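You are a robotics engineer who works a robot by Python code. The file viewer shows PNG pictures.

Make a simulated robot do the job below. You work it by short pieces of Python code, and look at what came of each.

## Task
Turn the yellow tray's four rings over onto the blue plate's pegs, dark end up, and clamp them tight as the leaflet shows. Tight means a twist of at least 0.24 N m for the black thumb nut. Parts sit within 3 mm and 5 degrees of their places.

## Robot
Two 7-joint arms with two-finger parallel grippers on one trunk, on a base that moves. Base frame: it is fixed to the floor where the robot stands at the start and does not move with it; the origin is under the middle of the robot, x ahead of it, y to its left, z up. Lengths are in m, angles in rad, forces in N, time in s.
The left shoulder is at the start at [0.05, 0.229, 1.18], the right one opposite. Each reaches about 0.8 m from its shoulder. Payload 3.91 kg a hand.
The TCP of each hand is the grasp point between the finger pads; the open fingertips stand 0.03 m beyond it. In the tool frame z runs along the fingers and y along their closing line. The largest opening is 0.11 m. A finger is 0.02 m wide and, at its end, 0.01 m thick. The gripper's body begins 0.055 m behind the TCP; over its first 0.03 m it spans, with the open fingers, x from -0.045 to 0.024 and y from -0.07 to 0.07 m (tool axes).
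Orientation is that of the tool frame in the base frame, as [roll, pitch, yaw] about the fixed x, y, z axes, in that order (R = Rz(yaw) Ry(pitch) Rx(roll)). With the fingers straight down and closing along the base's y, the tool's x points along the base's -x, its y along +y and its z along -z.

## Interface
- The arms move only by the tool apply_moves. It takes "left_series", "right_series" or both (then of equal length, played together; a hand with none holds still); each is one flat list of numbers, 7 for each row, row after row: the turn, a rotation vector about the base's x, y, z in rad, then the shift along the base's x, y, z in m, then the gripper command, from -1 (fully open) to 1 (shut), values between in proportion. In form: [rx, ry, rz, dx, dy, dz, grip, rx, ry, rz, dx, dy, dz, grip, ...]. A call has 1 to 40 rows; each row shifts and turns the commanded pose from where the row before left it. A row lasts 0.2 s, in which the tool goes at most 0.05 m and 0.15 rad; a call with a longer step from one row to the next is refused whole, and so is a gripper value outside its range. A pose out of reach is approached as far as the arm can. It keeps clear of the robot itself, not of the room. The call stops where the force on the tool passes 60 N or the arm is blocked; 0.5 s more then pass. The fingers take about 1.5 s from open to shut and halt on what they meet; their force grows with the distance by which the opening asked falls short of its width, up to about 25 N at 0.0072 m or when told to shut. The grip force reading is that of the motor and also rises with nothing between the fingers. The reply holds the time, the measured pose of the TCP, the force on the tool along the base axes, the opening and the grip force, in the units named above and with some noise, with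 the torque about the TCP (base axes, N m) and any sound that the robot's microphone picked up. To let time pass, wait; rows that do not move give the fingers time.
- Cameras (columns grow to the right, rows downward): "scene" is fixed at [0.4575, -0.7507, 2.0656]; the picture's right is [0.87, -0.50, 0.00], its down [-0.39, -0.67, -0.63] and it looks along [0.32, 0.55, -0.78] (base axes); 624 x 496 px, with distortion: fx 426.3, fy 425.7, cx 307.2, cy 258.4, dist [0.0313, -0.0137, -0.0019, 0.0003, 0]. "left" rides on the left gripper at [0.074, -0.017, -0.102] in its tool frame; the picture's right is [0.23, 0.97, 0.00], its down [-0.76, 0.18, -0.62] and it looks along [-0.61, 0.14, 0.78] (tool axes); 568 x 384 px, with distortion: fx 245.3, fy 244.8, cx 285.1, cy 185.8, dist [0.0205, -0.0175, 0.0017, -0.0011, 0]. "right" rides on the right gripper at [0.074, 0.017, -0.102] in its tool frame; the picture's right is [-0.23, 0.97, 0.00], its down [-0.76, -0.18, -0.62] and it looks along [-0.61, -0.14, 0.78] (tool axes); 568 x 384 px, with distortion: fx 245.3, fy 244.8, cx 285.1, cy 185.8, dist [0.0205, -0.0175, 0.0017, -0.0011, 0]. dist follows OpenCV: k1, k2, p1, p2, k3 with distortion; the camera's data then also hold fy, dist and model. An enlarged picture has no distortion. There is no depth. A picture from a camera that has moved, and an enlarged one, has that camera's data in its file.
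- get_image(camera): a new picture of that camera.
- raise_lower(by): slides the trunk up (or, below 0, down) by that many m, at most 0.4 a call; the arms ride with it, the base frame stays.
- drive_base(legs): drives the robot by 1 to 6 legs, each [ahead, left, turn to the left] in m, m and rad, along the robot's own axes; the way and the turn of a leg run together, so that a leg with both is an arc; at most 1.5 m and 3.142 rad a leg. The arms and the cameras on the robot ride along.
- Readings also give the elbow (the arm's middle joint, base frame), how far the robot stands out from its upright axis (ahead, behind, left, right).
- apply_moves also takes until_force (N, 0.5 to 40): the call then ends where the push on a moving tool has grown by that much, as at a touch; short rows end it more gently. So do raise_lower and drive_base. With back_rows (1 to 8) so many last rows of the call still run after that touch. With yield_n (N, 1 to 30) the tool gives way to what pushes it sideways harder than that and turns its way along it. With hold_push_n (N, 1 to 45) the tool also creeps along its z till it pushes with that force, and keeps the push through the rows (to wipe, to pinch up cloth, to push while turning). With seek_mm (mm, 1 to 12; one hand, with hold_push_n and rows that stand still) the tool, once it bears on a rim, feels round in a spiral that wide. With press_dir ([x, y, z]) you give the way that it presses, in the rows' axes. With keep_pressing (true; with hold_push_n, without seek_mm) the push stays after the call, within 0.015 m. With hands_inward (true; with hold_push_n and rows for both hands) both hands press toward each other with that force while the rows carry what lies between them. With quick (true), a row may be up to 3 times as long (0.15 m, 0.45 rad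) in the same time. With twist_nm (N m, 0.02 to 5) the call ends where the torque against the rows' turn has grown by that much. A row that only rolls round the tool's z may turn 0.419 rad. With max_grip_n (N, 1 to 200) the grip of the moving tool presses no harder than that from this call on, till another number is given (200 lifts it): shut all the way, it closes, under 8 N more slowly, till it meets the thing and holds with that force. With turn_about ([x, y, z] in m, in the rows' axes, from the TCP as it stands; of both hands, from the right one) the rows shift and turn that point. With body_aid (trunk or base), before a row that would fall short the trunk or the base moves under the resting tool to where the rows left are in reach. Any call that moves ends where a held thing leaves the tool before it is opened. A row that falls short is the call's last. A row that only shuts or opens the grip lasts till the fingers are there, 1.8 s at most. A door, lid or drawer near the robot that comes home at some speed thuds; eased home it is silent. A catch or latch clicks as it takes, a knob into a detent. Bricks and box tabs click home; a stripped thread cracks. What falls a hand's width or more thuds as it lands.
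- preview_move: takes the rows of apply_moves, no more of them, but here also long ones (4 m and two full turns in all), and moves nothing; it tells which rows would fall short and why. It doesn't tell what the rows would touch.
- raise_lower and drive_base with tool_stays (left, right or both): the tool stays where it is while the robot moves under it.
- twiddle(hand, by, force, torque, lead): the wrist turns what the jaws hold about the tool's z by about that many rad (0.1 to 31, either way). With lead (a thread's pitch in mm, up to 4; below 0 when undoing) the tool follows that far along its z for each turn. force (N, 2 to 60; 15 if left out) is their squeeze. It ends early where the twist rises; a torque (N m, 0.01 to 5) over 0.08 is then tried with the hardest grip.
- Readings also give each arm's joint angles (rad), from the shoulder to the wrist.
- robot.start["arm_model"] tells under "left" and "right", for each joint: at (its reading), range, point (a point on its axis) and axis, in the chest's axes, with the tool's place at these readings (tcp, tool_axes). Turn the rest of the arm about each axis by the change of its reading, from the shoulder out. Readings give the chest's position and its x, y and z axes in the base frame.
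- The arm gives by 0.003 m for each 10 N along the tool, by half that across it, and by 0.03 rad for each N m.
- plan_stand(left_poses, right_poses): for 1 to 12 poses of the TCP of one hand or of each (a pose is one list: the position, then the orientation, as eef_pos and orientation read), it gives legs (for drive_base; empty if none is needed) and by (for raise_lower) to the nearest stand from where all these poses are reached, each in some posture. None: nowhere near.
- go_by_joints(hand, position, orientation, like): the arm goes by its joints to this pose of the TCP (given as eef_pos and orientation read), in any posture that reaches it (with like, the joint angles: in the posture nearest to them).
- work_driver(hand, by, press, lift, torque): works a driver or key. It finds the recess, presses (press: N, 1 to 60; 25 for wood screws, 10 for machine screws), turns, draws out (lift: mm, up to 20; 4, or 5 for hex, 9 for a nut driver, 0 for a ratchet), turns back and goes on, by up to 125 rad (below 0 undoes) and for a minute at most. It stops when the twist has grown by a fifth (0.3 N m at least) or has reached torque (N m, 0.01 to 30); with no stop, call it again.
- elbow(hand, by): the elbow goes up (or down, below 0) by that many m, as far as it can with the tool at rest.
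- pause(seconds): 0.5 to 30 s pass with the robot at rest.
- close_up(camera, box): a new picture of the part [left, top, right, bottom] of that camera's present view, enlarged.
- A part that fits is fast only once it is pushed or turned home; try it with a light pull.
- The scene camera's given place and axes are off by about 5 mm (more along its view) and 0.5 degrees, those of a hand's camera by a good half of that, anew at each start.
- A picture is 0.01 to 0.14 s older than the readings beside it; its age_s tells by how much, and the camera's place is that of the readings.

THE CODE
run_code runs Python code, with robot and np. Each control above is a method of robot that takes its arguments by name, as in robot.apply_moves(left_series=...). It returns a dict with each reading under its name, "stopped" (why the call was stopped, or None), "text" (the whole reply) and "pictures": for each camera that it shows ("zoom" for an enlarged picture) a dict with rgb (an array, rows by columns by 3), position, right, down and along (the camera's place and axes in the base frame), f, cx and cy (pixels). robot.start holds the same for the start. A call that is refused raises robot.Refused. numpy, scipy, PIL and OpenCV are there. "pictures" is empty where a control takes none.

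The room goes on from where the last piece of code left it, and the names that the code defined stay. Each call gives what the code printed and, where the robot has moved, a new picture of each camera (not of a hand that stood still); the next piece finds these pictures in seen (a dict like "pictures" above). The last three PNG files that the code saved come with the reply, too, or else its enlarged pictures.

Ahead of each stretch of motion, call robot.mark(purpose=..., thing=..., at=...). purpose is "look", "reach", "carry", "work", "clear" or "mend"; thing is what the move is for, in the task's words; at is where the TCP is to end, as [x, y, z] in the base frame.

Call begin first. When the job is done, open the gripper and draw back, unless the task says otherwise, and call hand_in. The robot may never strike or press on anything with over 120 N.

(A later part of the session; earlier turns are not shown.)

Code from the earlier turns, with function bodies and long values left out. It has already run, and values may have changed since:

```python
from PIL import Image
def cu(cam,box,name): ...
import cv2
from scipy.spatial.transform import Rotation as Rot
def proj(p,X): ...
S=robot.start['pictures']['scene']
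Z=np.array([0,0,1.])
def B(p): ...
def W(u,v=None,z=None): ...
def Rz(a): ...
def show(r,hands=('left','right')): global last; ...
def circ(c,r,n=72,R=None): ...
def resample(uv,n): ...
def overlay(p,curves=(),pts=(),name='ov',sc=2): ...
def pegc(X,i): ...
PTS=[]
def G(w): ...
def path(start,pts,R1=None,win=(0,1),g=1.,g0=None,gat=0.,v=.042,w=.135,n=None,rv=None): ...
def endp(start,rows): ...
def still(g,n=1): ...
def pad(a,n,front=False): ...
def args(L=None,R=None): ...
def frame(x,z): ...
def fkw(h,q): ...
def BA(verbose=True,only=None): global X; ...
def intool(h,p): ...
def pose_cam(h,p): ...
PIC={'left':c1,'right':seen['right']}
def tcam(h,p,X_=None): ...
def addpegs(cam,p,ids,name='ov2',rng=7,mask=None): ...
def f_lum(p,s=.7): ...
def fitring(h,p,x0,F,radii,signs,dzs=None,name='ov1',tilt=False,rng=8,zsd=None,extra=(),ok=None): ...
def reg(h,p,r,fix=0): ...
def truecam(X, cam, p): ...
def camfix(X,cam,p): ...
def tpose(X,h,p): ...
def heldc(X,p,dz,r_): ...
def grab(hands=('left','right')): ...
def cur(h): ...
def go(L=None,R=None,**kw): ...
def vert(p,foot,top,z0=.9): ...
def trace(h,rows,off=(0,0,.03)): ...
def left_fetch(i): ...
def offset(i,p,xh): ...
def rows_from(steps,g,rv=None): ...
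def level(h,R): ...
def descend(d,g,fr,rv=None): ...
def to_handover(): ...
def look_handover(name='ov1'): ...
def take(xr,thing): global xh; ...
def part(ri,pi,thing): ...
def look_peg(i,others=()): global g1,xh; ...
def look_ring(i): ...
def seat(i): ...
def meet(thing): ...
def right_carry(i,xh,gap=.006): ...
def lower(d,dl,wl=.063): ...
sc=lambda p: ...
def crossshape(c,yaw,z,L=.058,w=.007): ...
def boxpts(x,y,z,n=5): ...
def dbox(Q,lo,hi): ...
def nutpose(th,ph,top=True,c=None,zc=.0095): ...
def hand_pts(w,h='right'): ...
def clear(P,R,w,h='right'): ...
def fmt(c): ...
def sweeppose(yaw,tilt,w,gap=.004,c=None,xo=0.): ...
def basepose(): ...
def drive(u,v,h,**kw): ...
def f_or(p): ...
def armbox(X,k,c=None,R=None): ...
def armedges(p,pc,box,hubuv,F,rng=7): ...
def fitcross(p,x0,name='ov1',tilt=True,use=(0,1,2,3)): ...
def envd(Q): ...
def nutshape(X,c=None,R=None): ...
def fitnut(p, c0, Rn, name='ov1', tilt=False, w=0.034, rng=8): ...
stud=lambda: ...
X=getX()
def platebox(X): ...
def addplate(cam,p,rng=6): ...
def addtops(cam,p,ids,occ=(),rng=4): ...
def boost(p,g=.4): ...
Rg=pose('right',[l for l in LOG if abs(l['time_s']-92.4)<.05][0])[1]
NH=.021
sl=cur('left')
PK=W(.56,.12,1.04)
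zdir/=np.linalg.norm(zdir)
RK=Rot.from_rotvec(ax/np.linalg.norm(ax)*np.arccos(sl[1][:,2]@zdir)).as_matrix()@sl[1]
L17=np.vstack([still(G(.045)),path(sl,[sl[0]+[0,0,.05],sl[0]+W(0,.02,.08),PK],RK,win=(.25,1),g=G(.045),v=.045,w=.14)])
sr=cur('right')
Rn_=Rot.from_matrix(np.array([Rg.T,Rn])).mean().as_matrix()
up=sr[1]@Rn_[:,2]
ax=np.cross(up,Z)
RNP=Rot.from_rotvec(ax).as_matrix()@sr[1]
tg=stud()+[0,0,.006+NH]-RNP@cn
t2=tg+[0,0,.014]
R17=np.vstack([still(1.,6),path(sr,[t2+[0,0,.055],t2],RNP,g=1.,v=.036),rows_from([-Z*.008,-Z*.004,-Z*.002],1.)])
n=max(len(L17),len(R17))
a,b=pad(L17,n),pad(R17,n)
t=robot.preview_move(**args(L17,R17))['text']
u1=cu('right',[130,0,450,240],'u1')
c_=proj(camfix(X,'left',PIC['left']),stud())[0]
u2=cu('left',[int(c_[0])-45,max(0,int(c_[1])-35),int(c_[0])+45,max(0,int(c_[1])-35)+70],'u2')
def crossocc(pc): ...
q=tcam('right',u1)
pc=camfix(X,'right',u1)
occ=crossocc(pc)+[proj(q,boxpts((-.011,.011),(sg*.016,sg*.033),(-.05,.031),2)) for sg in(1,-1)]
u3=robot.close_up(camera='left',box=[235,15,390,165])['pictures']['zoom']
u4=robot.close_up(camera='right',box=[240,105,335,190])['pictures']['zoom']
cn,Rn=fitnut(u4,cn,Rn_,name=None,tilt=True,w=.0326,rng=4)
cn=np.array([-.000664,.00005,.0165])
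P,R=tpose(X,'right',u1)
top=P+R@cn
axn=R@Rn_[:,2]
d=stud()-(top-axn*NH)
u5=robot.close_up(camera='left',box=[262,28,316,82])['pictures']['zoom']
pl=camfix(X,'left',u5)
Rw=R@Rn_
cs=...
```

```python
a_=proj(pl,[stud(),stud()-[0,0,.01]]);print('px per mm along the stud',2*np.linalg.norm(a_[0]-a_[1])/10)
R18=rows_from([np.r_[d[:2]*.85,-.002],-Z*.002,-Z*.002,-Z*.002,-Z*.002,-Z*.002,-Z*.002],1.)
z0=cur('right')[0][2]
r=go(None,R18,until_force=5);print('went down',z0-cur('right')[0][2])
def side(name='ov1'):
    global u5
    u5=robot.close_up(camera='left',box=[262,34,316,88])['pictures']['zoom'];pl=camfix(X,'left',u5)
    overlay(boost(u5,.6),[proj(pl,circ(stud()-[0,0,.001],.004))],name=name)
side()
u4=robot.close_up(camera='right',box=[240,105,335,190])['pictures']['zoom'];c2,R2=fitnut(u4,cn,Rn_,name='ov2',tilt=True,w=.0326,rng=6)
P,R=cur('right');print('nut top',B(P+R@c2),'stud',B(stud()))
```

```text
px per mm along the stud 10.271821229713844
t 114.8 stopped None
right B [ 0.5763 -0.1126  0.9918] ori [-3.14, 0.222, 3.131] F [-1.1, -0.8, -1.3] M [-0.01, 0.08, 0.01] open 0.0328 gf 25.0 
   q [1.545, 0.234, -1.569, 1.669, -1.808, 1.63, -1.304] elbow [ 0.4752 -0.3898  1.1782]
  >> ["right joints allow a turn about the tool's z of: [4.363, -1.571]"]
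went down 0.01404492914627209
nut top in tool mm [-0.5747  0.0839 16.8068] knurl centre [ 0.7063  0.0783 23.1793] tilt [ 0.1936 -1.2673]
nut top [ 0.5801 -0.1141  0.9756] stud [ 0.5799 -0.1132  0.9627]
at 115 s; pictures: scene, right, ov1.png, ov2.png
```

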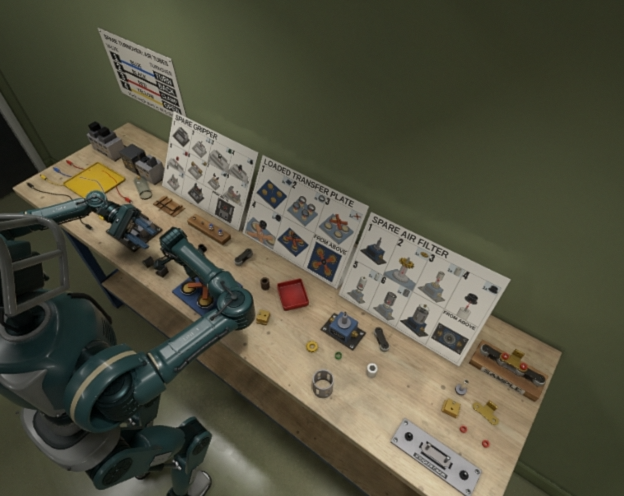

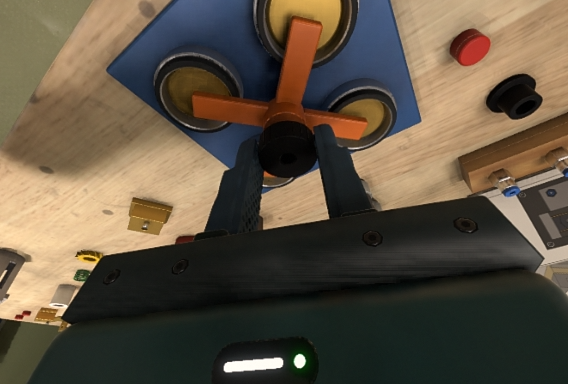

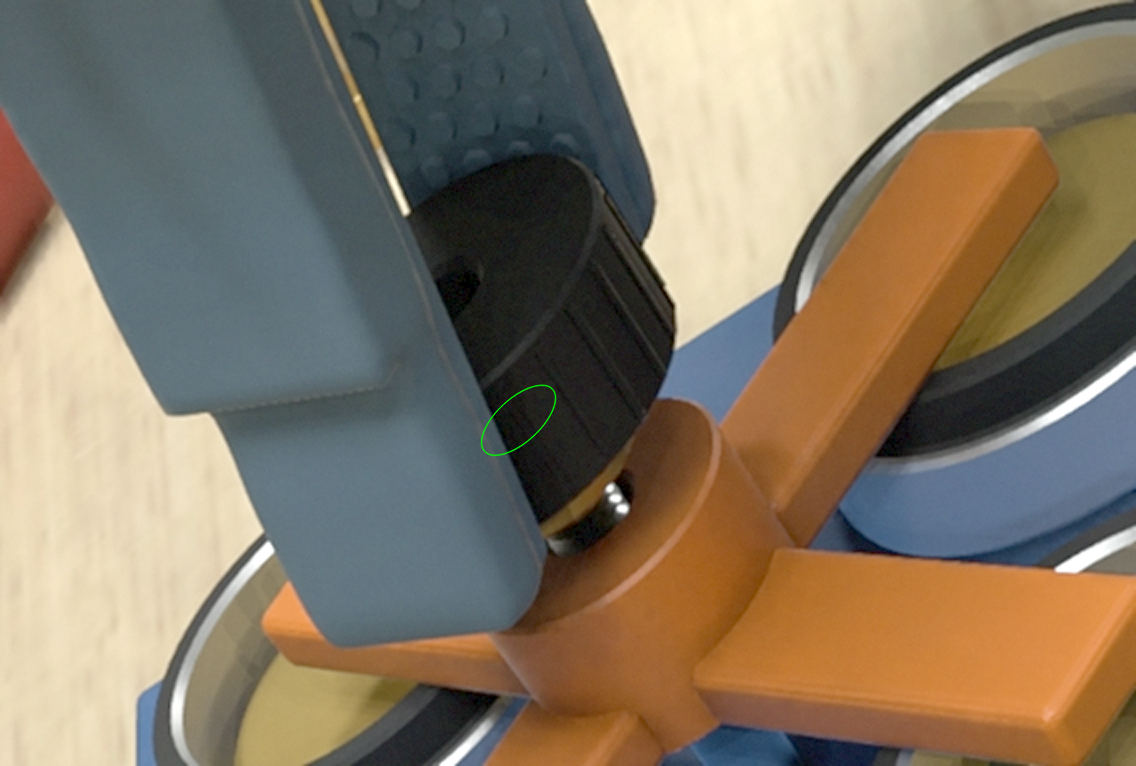

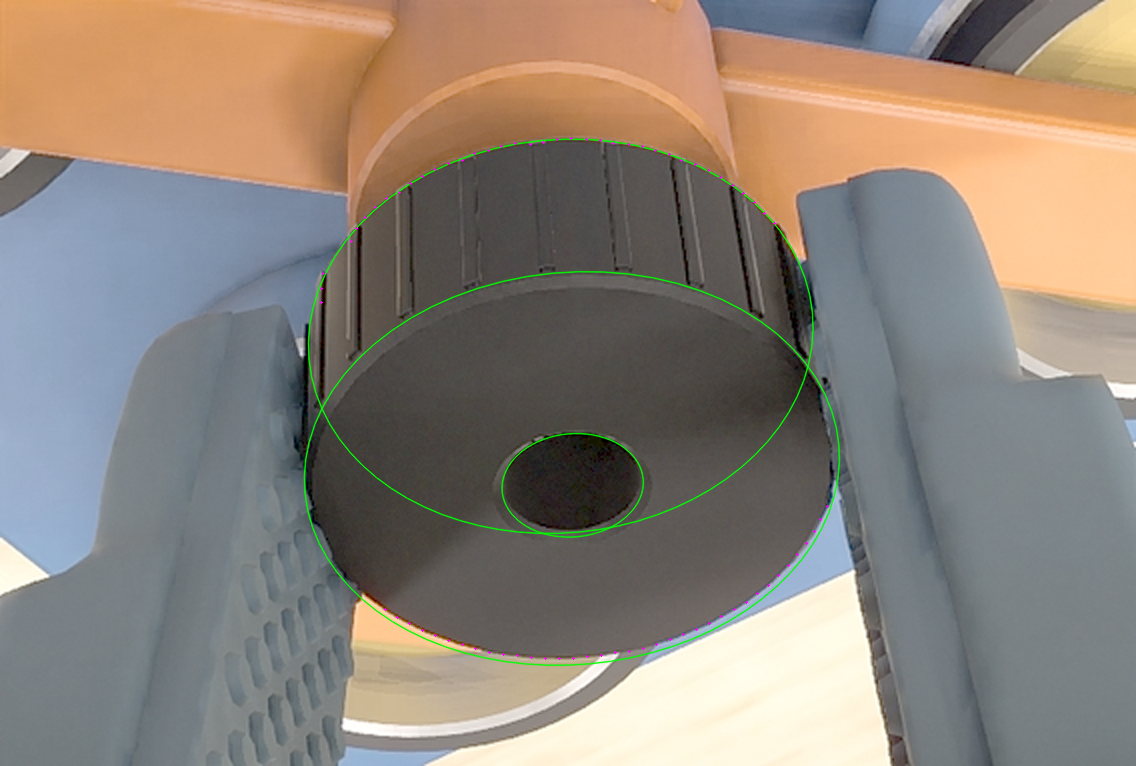

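```python
z0=cur('right')[0][2]
r=go(None,rows_from([-Z*.0015]*4,1.),until_force=4);print('went down',z0-cur('right')[0][2])
side()
P,R=cur('right');print('nut top',B(P+R@cn),'stud',B(stud()))
```

```text
t 116.0 stopped stopped in row 3 (right hand): the force on the tool changed by as much as was asked; the commanded pose now lies on the row's line, as far along as the tool got
right B [ 0.5763 -0.1126  0.9918] ori [-3.14, 0.222, 3.131] F [-0.9, 0.3, 0.0] M [0.0, 0.03, 0.02] open 0.0328 gf 25.3 
   q [1.545, 0.236, -1.569, 1.669, -1.808, 1.63, -1.304] elbow [ 0.4752 -0.3898  1.1782]
  >> ["right joints allow a turn about the tool's z of: [4.363, -1.571]", "stopped in row 3 (right hand): the force on the tool changed by as much as was asked; the commanded pose now lies on the row's line, as far along as the tool got"]
went down -7.075595181982308e-07
nut top [ 0.5801 -0.1141  0.9759] stud [ 0.5799 -0.1132  0.9627]
at 116 s; pictures: scene, ov1.png
```

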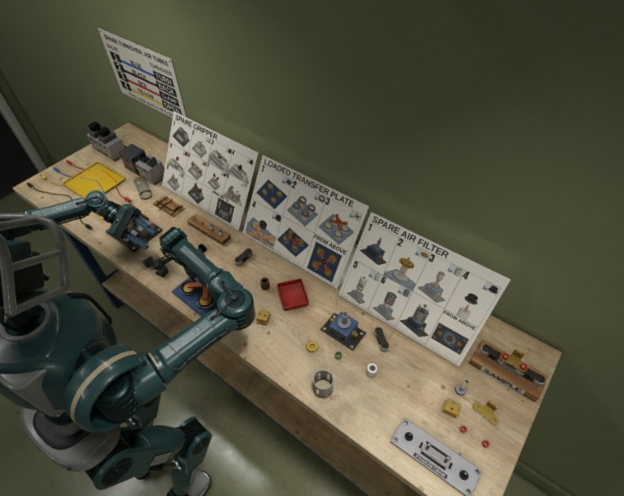

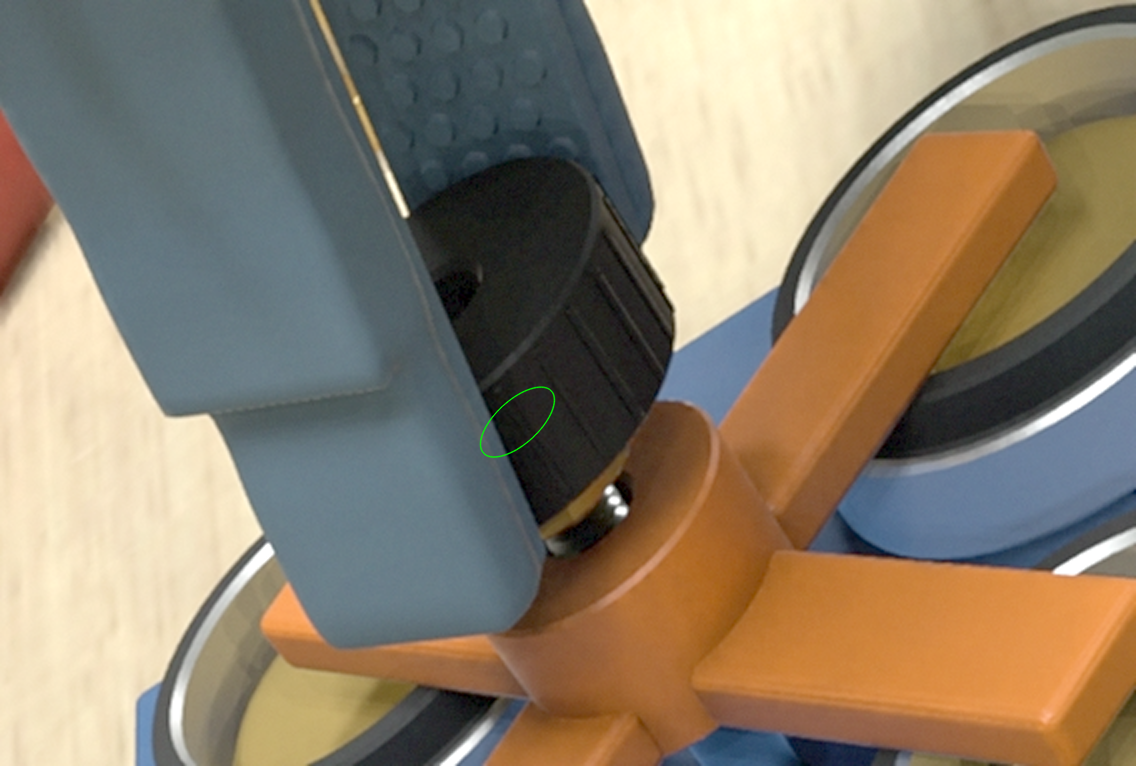

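```python
P,R=cur('right');axis_xy=(P+R@(cn-Rn_[:,2]*.0065))[:2]*.6+stud()[:2]*.4
Pv=np.r_[axis_xy,.9925];xh_=R[:,0].copy();xh_[2]=0;Rv=frame(xh_,-Z)
R19=np.vstack([still(G(.041)),path((P,R),[Pv],Rv,g=G(.041),n=3)])
robot.mark(purpose='work',thing='black thumb nut',at=(Pv-[0,0,.005]).tolist())
r=go(None,R19);print(B(Pv))
u4=robot.close_up(camera='right',box=[235,100,340,195])['pictures']['zoom'];P,R=cur('right')
c2,R2=fitnut(u4,R.T@(np.r_[axis_xy,.9757]-P),R.T,name='ov2',tilt=True,w=.041,rng=8);side()
```

```text
t 117.5 stopped None
right B [ 0.5802 -0.114   0.9914] ori [3.14, -0.005, 3.131] F [0.6, 0.0, -0.3] M [-0.01, -0.01, -0.03] open 0.0406 gf 0.1 
   q [1.499, 0.255, -1.492, 1.538, -1.637, 1.627, -1.454] elbow [ 0.4734 -0.3935  1.1666]
  >> ["right joints allow a turn about the tool's z of: [4.538, -1.396]"]
[ 0.58   -0.1138  0.9925]
nut top in tool mm [ 0.8375 -0.0775 16.5027] knurl centre [ 0.6705 -0.0385 23.0004] tilt [ 0.436  -1.2134]
at 117 s; pictures: scene, right, ov2.png, ov1.png
```

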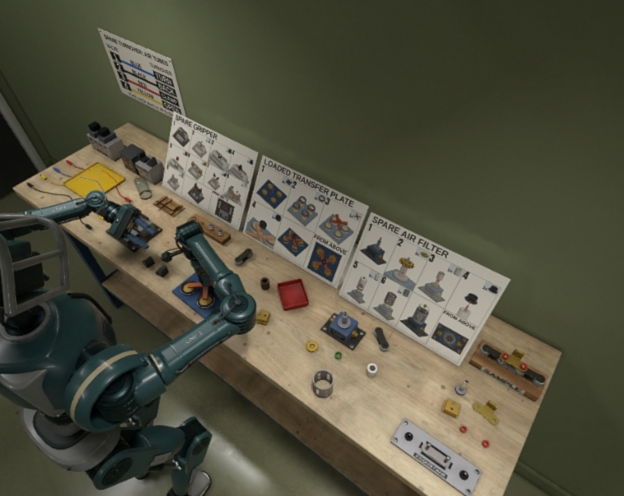

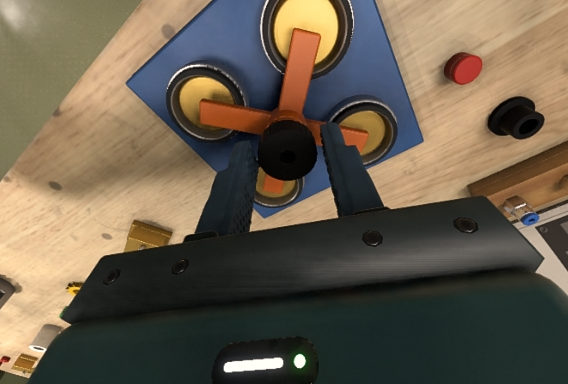

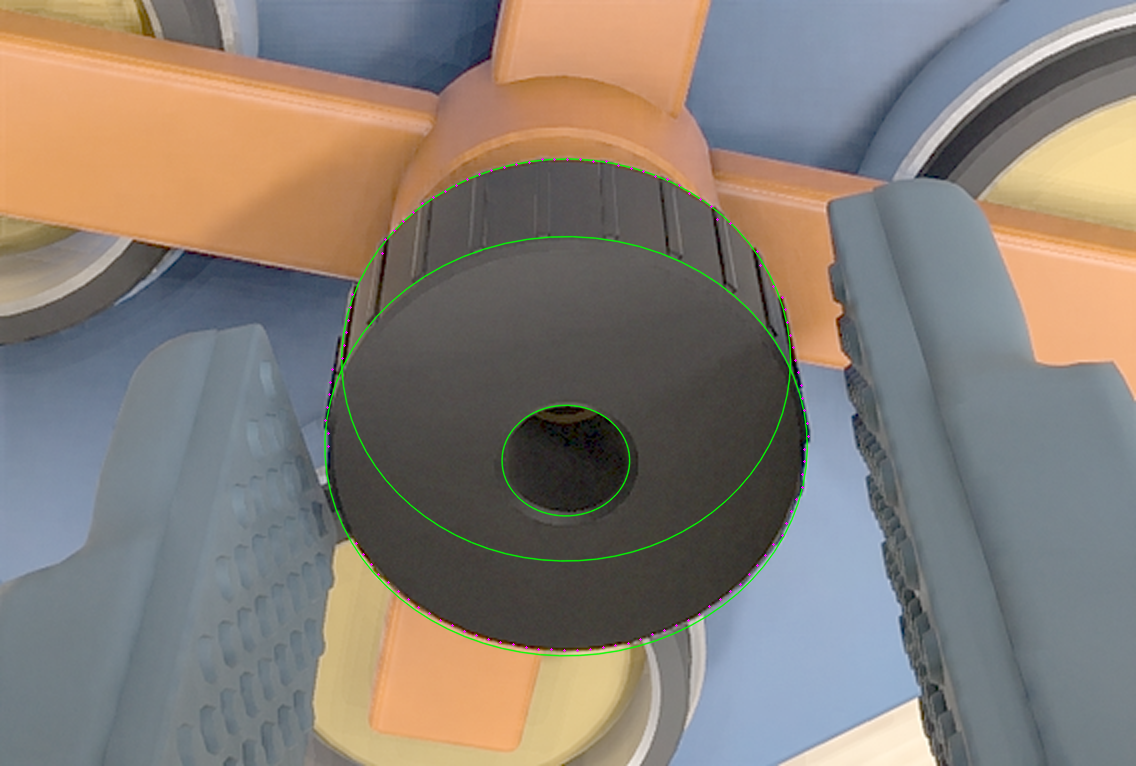

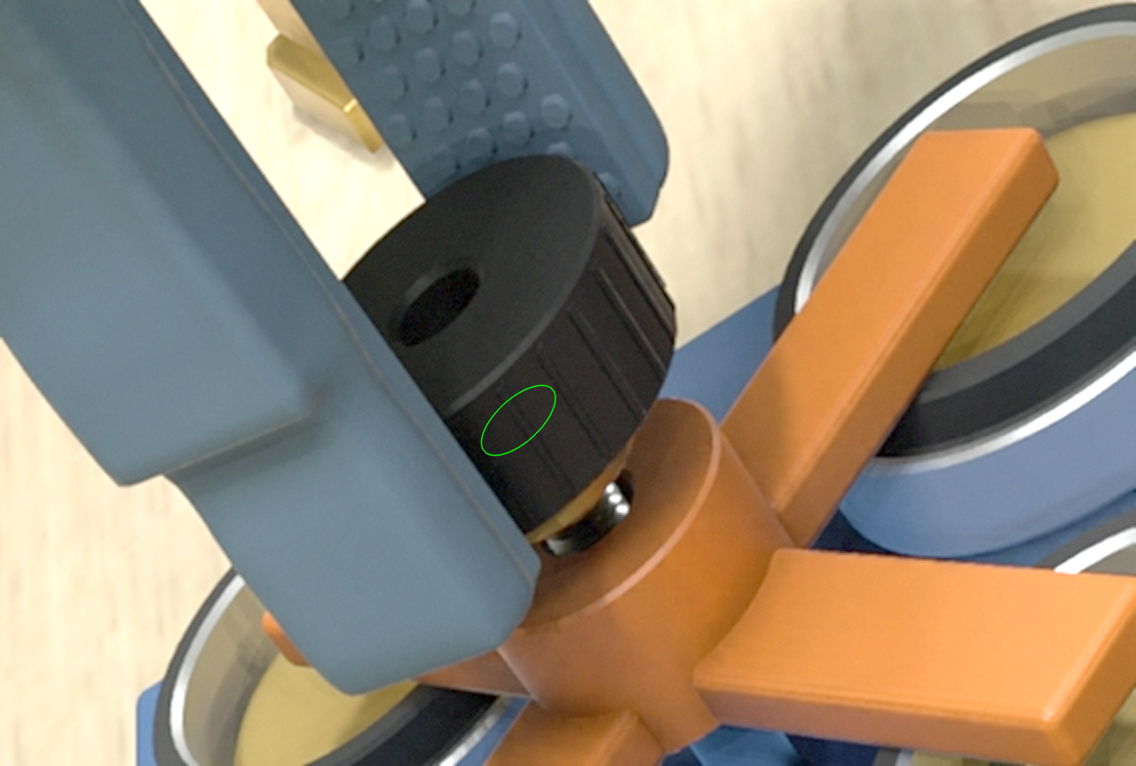

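```python
def extra(r): print([l for l in r['text'].split('\n') if not l.startswith(('left_','right_','time_s','trunk travel','robot x','stands out','chest'))])
u5a=u5
r=robot.twiddle(hand='right',by=6.3,force=15,torque=.33,lead=1.4);show(r,['right']);extra(r);grab()
side()
u4=robot.close_up(camera='right',box=[235,100,340,195])['pictures']['zoom'];P,R=cur('right')
c2,R2=fitnut(u4,c2,R.T,name=None,tilt=True,w=.041,rng=10);print('nut top',B(P+R@c2))
```

```text
t 135.3 stopped None
right B [ 0.5794 -0.1139  0.9911] ori [-3.139, -0.002, -0.029] F [0.5, -0.6, -0.7] M [0.04, 0.04, -0.02] open 0.0512 gf 0.0 
   q [1.442, 0.25, -1.422, 1.545, -1.702, 1.679, 1.705] elbow [ 0.4722 -0.3914  1.1507]
['fingers rolled: 6.301', 'strokes: 3']
nut top in tool mm [ 1.3804  0.1696 16.0408] knurl centre [ 0.942   0.1983 22.5259] tilt [0.0498 3.7914]
nut top [ 0.5803 -0.1143  0.9753]
at 135 s; pictures: scene, right, ov1.png
```

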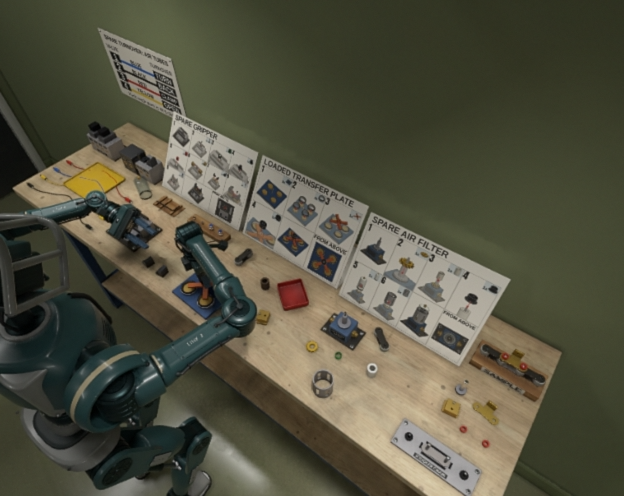

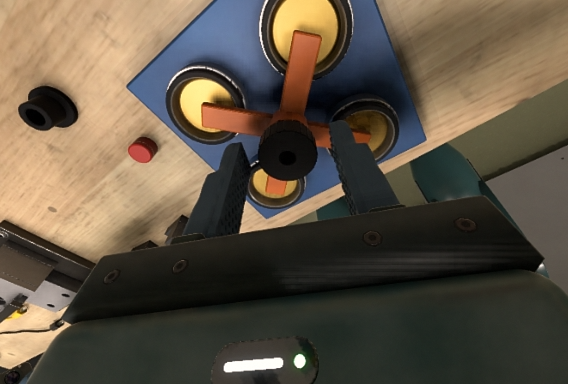

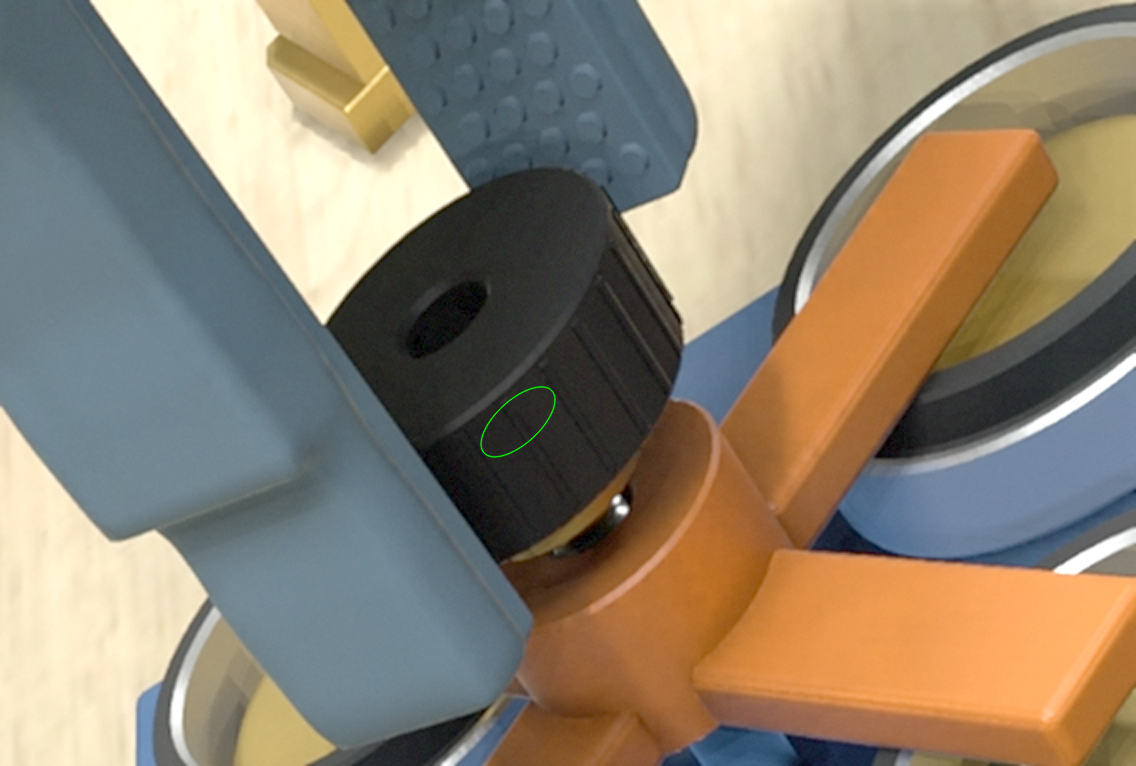

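```python
r=robot.twiddle(hand='right',by=31,force=15,torque=.33,lead=1.4);show(r,['right']);extra(r);grab()
side()
v1=cu('right',[110,0,460,240],'v1')
```

```text
t 212.0 stopped the twist at the wrist rose to the torque asked for
right B [ 0.5803 -0.113   0.9883] ori [3.139, -0.001, -0.477] F [0.6, -0.5, -0.7] M [0.02, 0.03, -0.02] open 0.0507 gf 0.0 
   q [1.436, 0.248, -1.424, 1.541, -1.707, 1.679, 2.152] elbow [ 0.4718 -0.3939  1.1513]
['fingers rolled: 19.199', 'strokes: 8', 'stopped: the twist at the wrist rose to the torque asked for']
at 212 s; pictures: scene, right, ov1.png, v1.png
```

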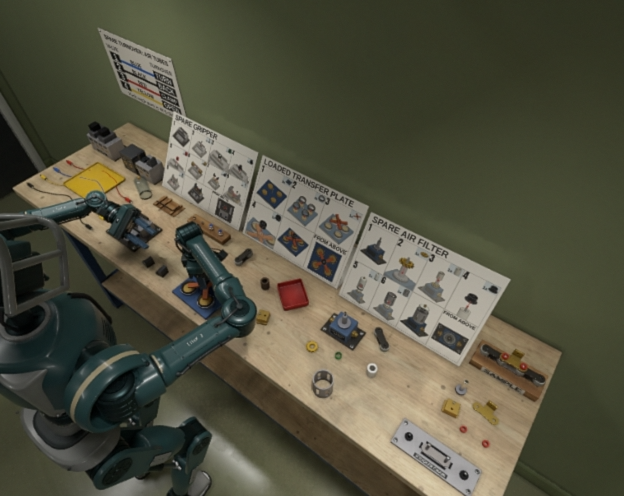

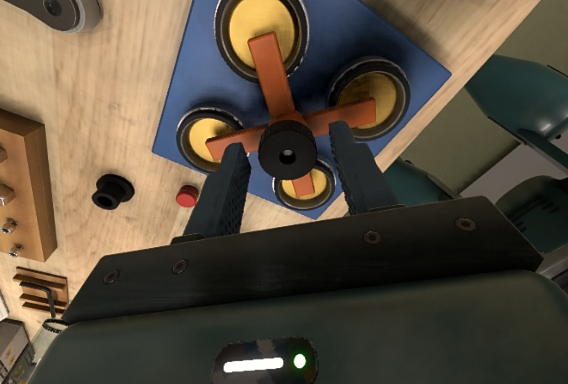

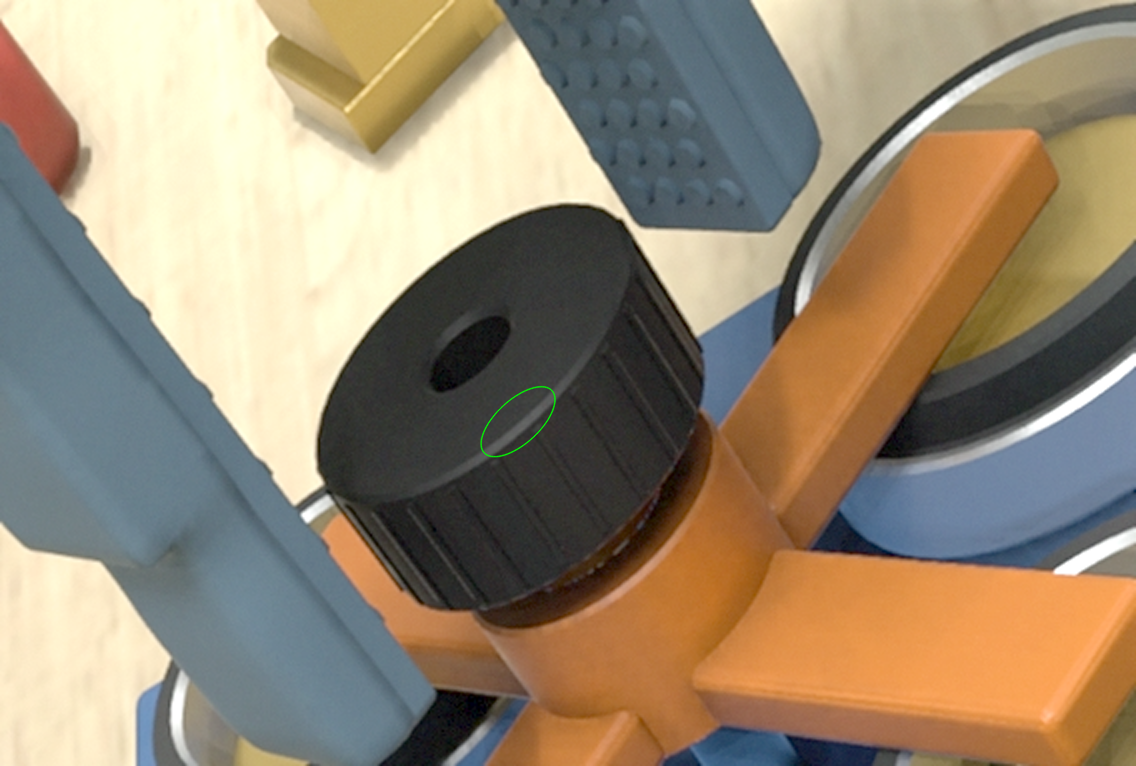

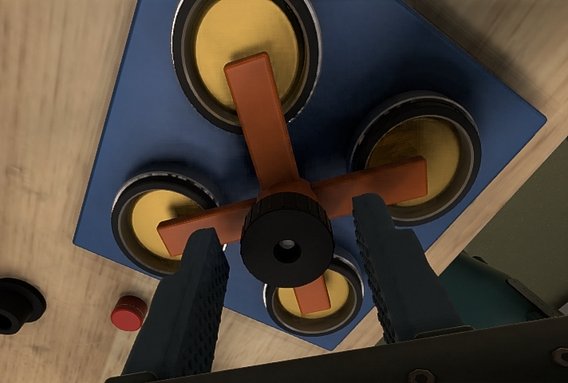

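```python
before=robot.close_up(camera='left',box=[262,34,316,88])['pictures']['zoom']
rows=np.vstack([still(1.),still(1.)]+[np.array([[0,0,-.005,0,0,0,1.]])]*3+[still(1.,3)])
r=go(None,rows);print(r['text'])
after=robot.close_up(camera='left',box=[262,34,316,88])['pictures']['zoom']
Image.fromarray(np.hstack([boost(before,.5)['rgb'],boost(after,.5)['rgb']])).save('ov1.png')
```

```text
t 214.2 stopped None
right B [ 0.5802 -0.1129  0.9883] ori [3.141, -0.003, -0.487] F [-1.1, -0.7, 0.6] M [0.08, -0.01, 0.29] open 0.0326 gf 24.6 
   q [1.436, 0.248, -1.424, 1.541, -1.707, 1.679, 2.162] elbow [ 0.4733 -0.3928  1.1454]
  >> ["right joints allow a turn about the tool's z of: [0.873, -5.061]"]
time_s: 214.2
left_eef_pos: [0.4675, 0.33, 1.0381]
left_orientation: [-1.985, -0.689, -2.375]
left_contact_force: [0.6, -0.4, -0.4]
left_mean force: [0.41, -0.05, -0.29]
left_moment: [-0.02, 0.02, -0.01]
left_opening: 0.0455
left_grip_force: 0.2
left_joint angles: [0.789, 1.243, -0.899, 1.763, -0.586, 1.051, -2.264]
left_elbow: [0.0813, 0.4812, 1.1169]
right_eef_pos: [0.5778, 0.1248, 0.9883]
right_orientation: [3.141, -0.003, -0.487]
right_contact_force: [-1.1, -0.7, 0.6]
right_mean force: [0.16, 0.07, 0.25]
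right_moment: [0.08, -0.01, 0.29]
right_opening: 0.0326
right_grip_force: 24.6
right_joint angles: [1.436, 0.248, -1.424, 1.541, -1.707, 1.679, 2.162]
right_elbow: [0.5898, -0.1746, 1.1454]
right joints allow a turn about the tool's z of: [0.873, -5.061]
trunk travel left (down, up): [-0.406, 0.097]
robot x, y, heading: [0.1514, -0.0477, 0.403]
stands out: [0.517, 0.295, 0.584, 0.346]
chest position: [0.1516, -0.0488, 1.1856]
chest axes: [[0.9214, 0.3885, 0.0], [-0.3885, 0.9214, 0.0], [0.0, 0.0, 1.0]]
at 214 s; pictures: scene, right, ov1.png
```

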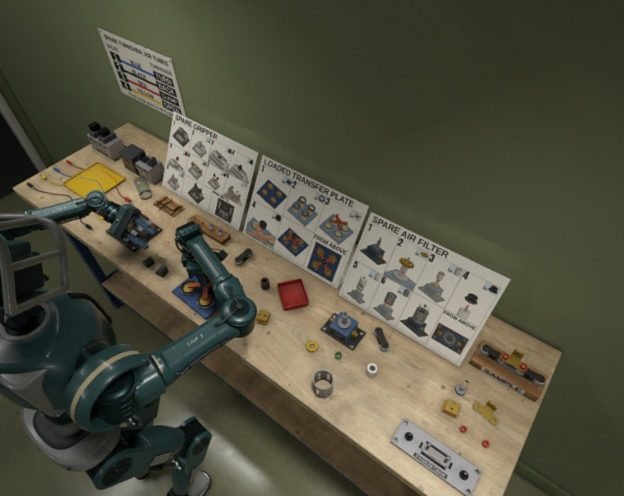

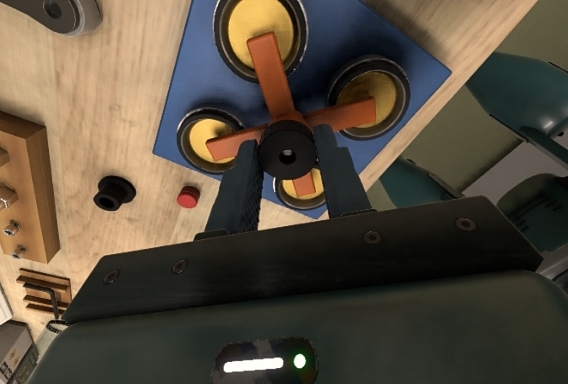

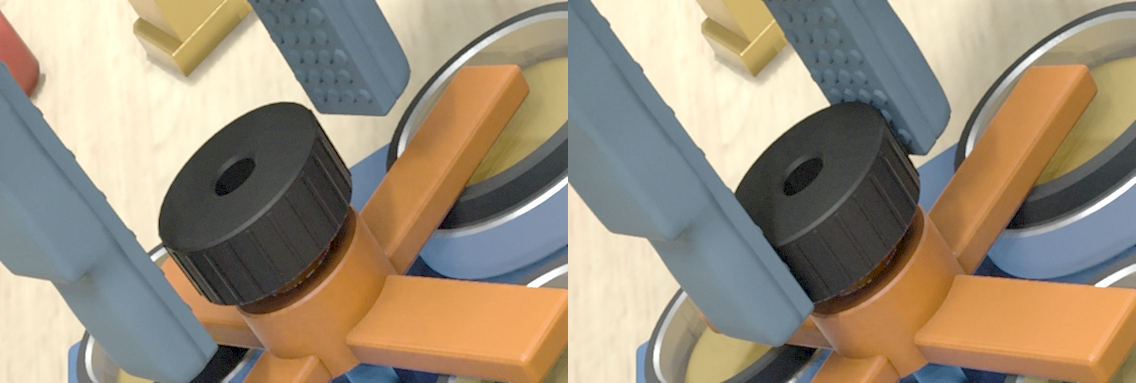

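```python
sr=cur('right');tgR=W(.53,-.19,1.10)
R20=np.vstack([still(G(.055)),path(sr,[sr[0]+[0,0,.05],sr[0]+[0,0,.09],tgR],None,g=-1.)])
L20=still(-1.,len(R20))
t=robot.preview_move(**args(None,R20))['text'];print(t);assert 'every row' in t
robot.mark(purpose='clear',thing='black thumb nut',at=tgR.tolist())
r=go(None,R20)
w1=robot.close_up(camera='left',box=[235,15,390,165])['pictures']['zoom'];w2=robot.close_up(camera='left',box=[252,28,362,138])['pictures']['zoom']
addplate('left',w1,6);BA(False)
pl=camfix(X,'left',w2)
cs=[proj(pl,circ(np.r_[pegc(X,i)[:2],X['rtop']],X['r1'][0],90)) for i in range(4)]+[resample(o,120)[0] for o in crossocc(pl)]+[proj(pl,circ(np.r_[X['plate'][:2],.9703],.0168))]
overlay(boost(w2,.7),cs,name='ov1')
S1=robot.get_image(camera='scene')['pictures']['scene']
Image.fromarray(cv2.resize(np.hstack([S['rgb'],S1['rgb']]),None,fx=1.4,fy=1.4,interpolation=cv2.INTER_CUBIC)).save('ov2.png')
```

```text
every row is in reach
t 216.5 stopped None
right B [ 0.5286 -0.1902  1.0997] ori [-3.14, -0.002, -0.495] F [0.4, -0.8, 0.0] M [-0.01, 0.01, -0.01] open 0.1101 gf 0.0 
   q [1.74, 0.524, -1.44, 1.845, -1.372, 1.735, 2.243] elbow [ 0.4418 -0.4729  1.2354]
  >> ["right joints allow a turn about the tool's z of: [0.698, -5.236]"]
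rms [0.3 0.2 0.3 0.2 0.3 0.2 0.2 0.2 0.3 0.2 0.4 0.2 0.3 0.4 0.5 0.3 0.4 0.4 0.4 0.2 0.2 0.2 0.3 0.2 0.5 0.3 0.2 0.2 0.2 0.2 0.3 0.2 0.3 0.3 0.3 0.4 0.4
 0.3 0.2 0.3 0.3 0.4 0.3 0.4 0.3 0.6 0.4 0.4 0.2 0.9 0.3 0.3 0.4 0.3 0.7 0.4 0.3 0.2 0.2 0.2 0.2 0.8 0.1 0.1 0.1 0.1 0.1 0.8 0.3 0.4 0.1 0.1 1.4 0.1
 0.4 0.3 0.2 0.1 0.2 0.1 0.1 0.1 0.1 0.1 0.1 0.2 0.7 0.4 0.2 0.2 0.1 0.1 0.1 0.2 0.5 0.8 0.8 1.  1.  0.4 0.8 0.6 0.4 0.3 0.8 0.1 0.3 0.4 0.5 0. ]
at 217 s; pictures: scene, right, ov1.png, ov2.png
```

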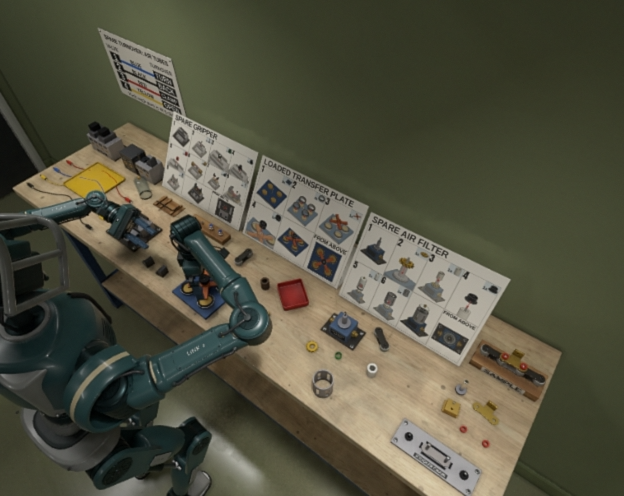

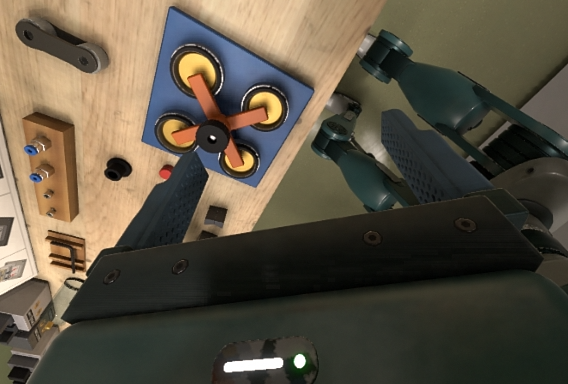

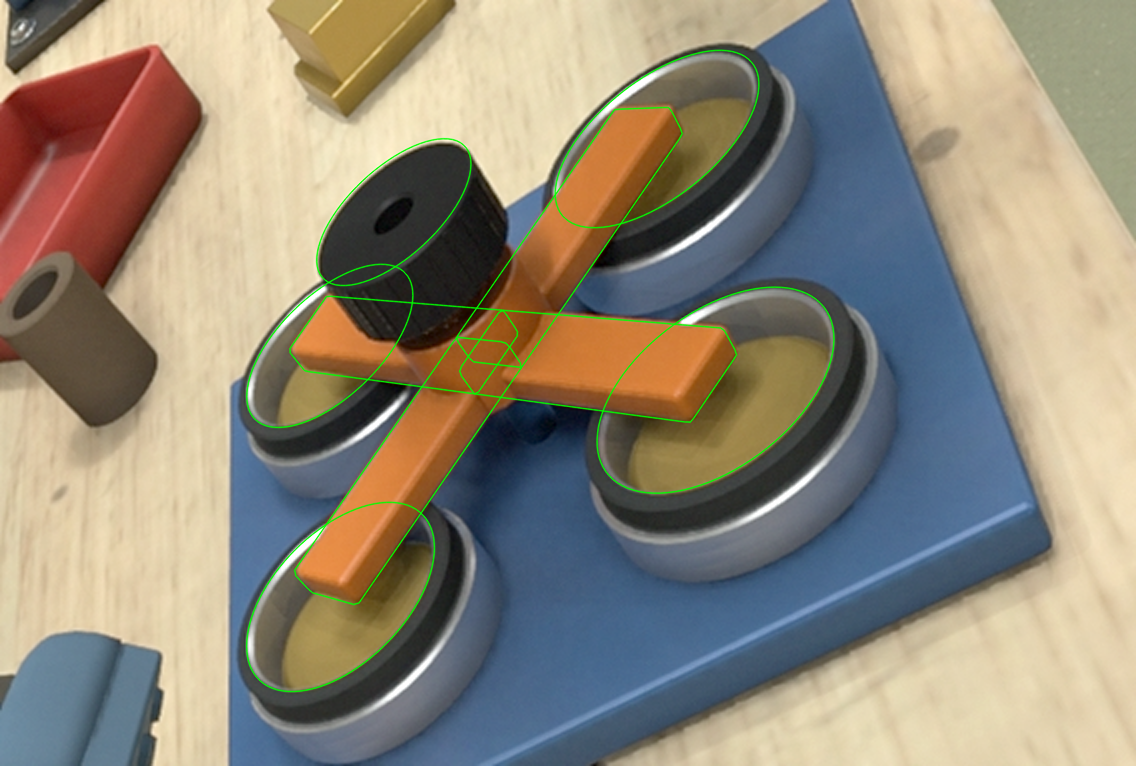

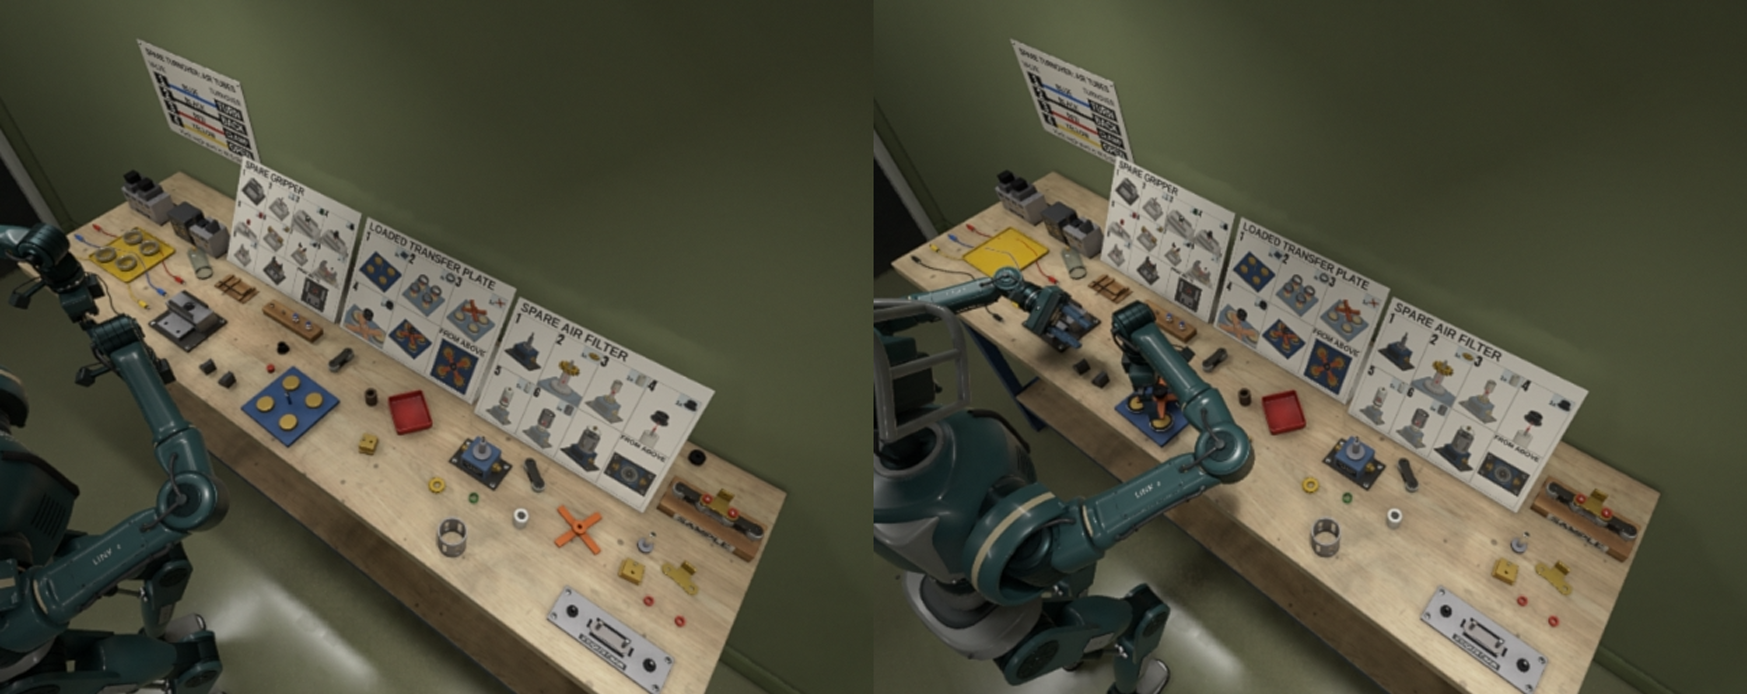

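Request:
hand_in()

```text
Handed in.
```

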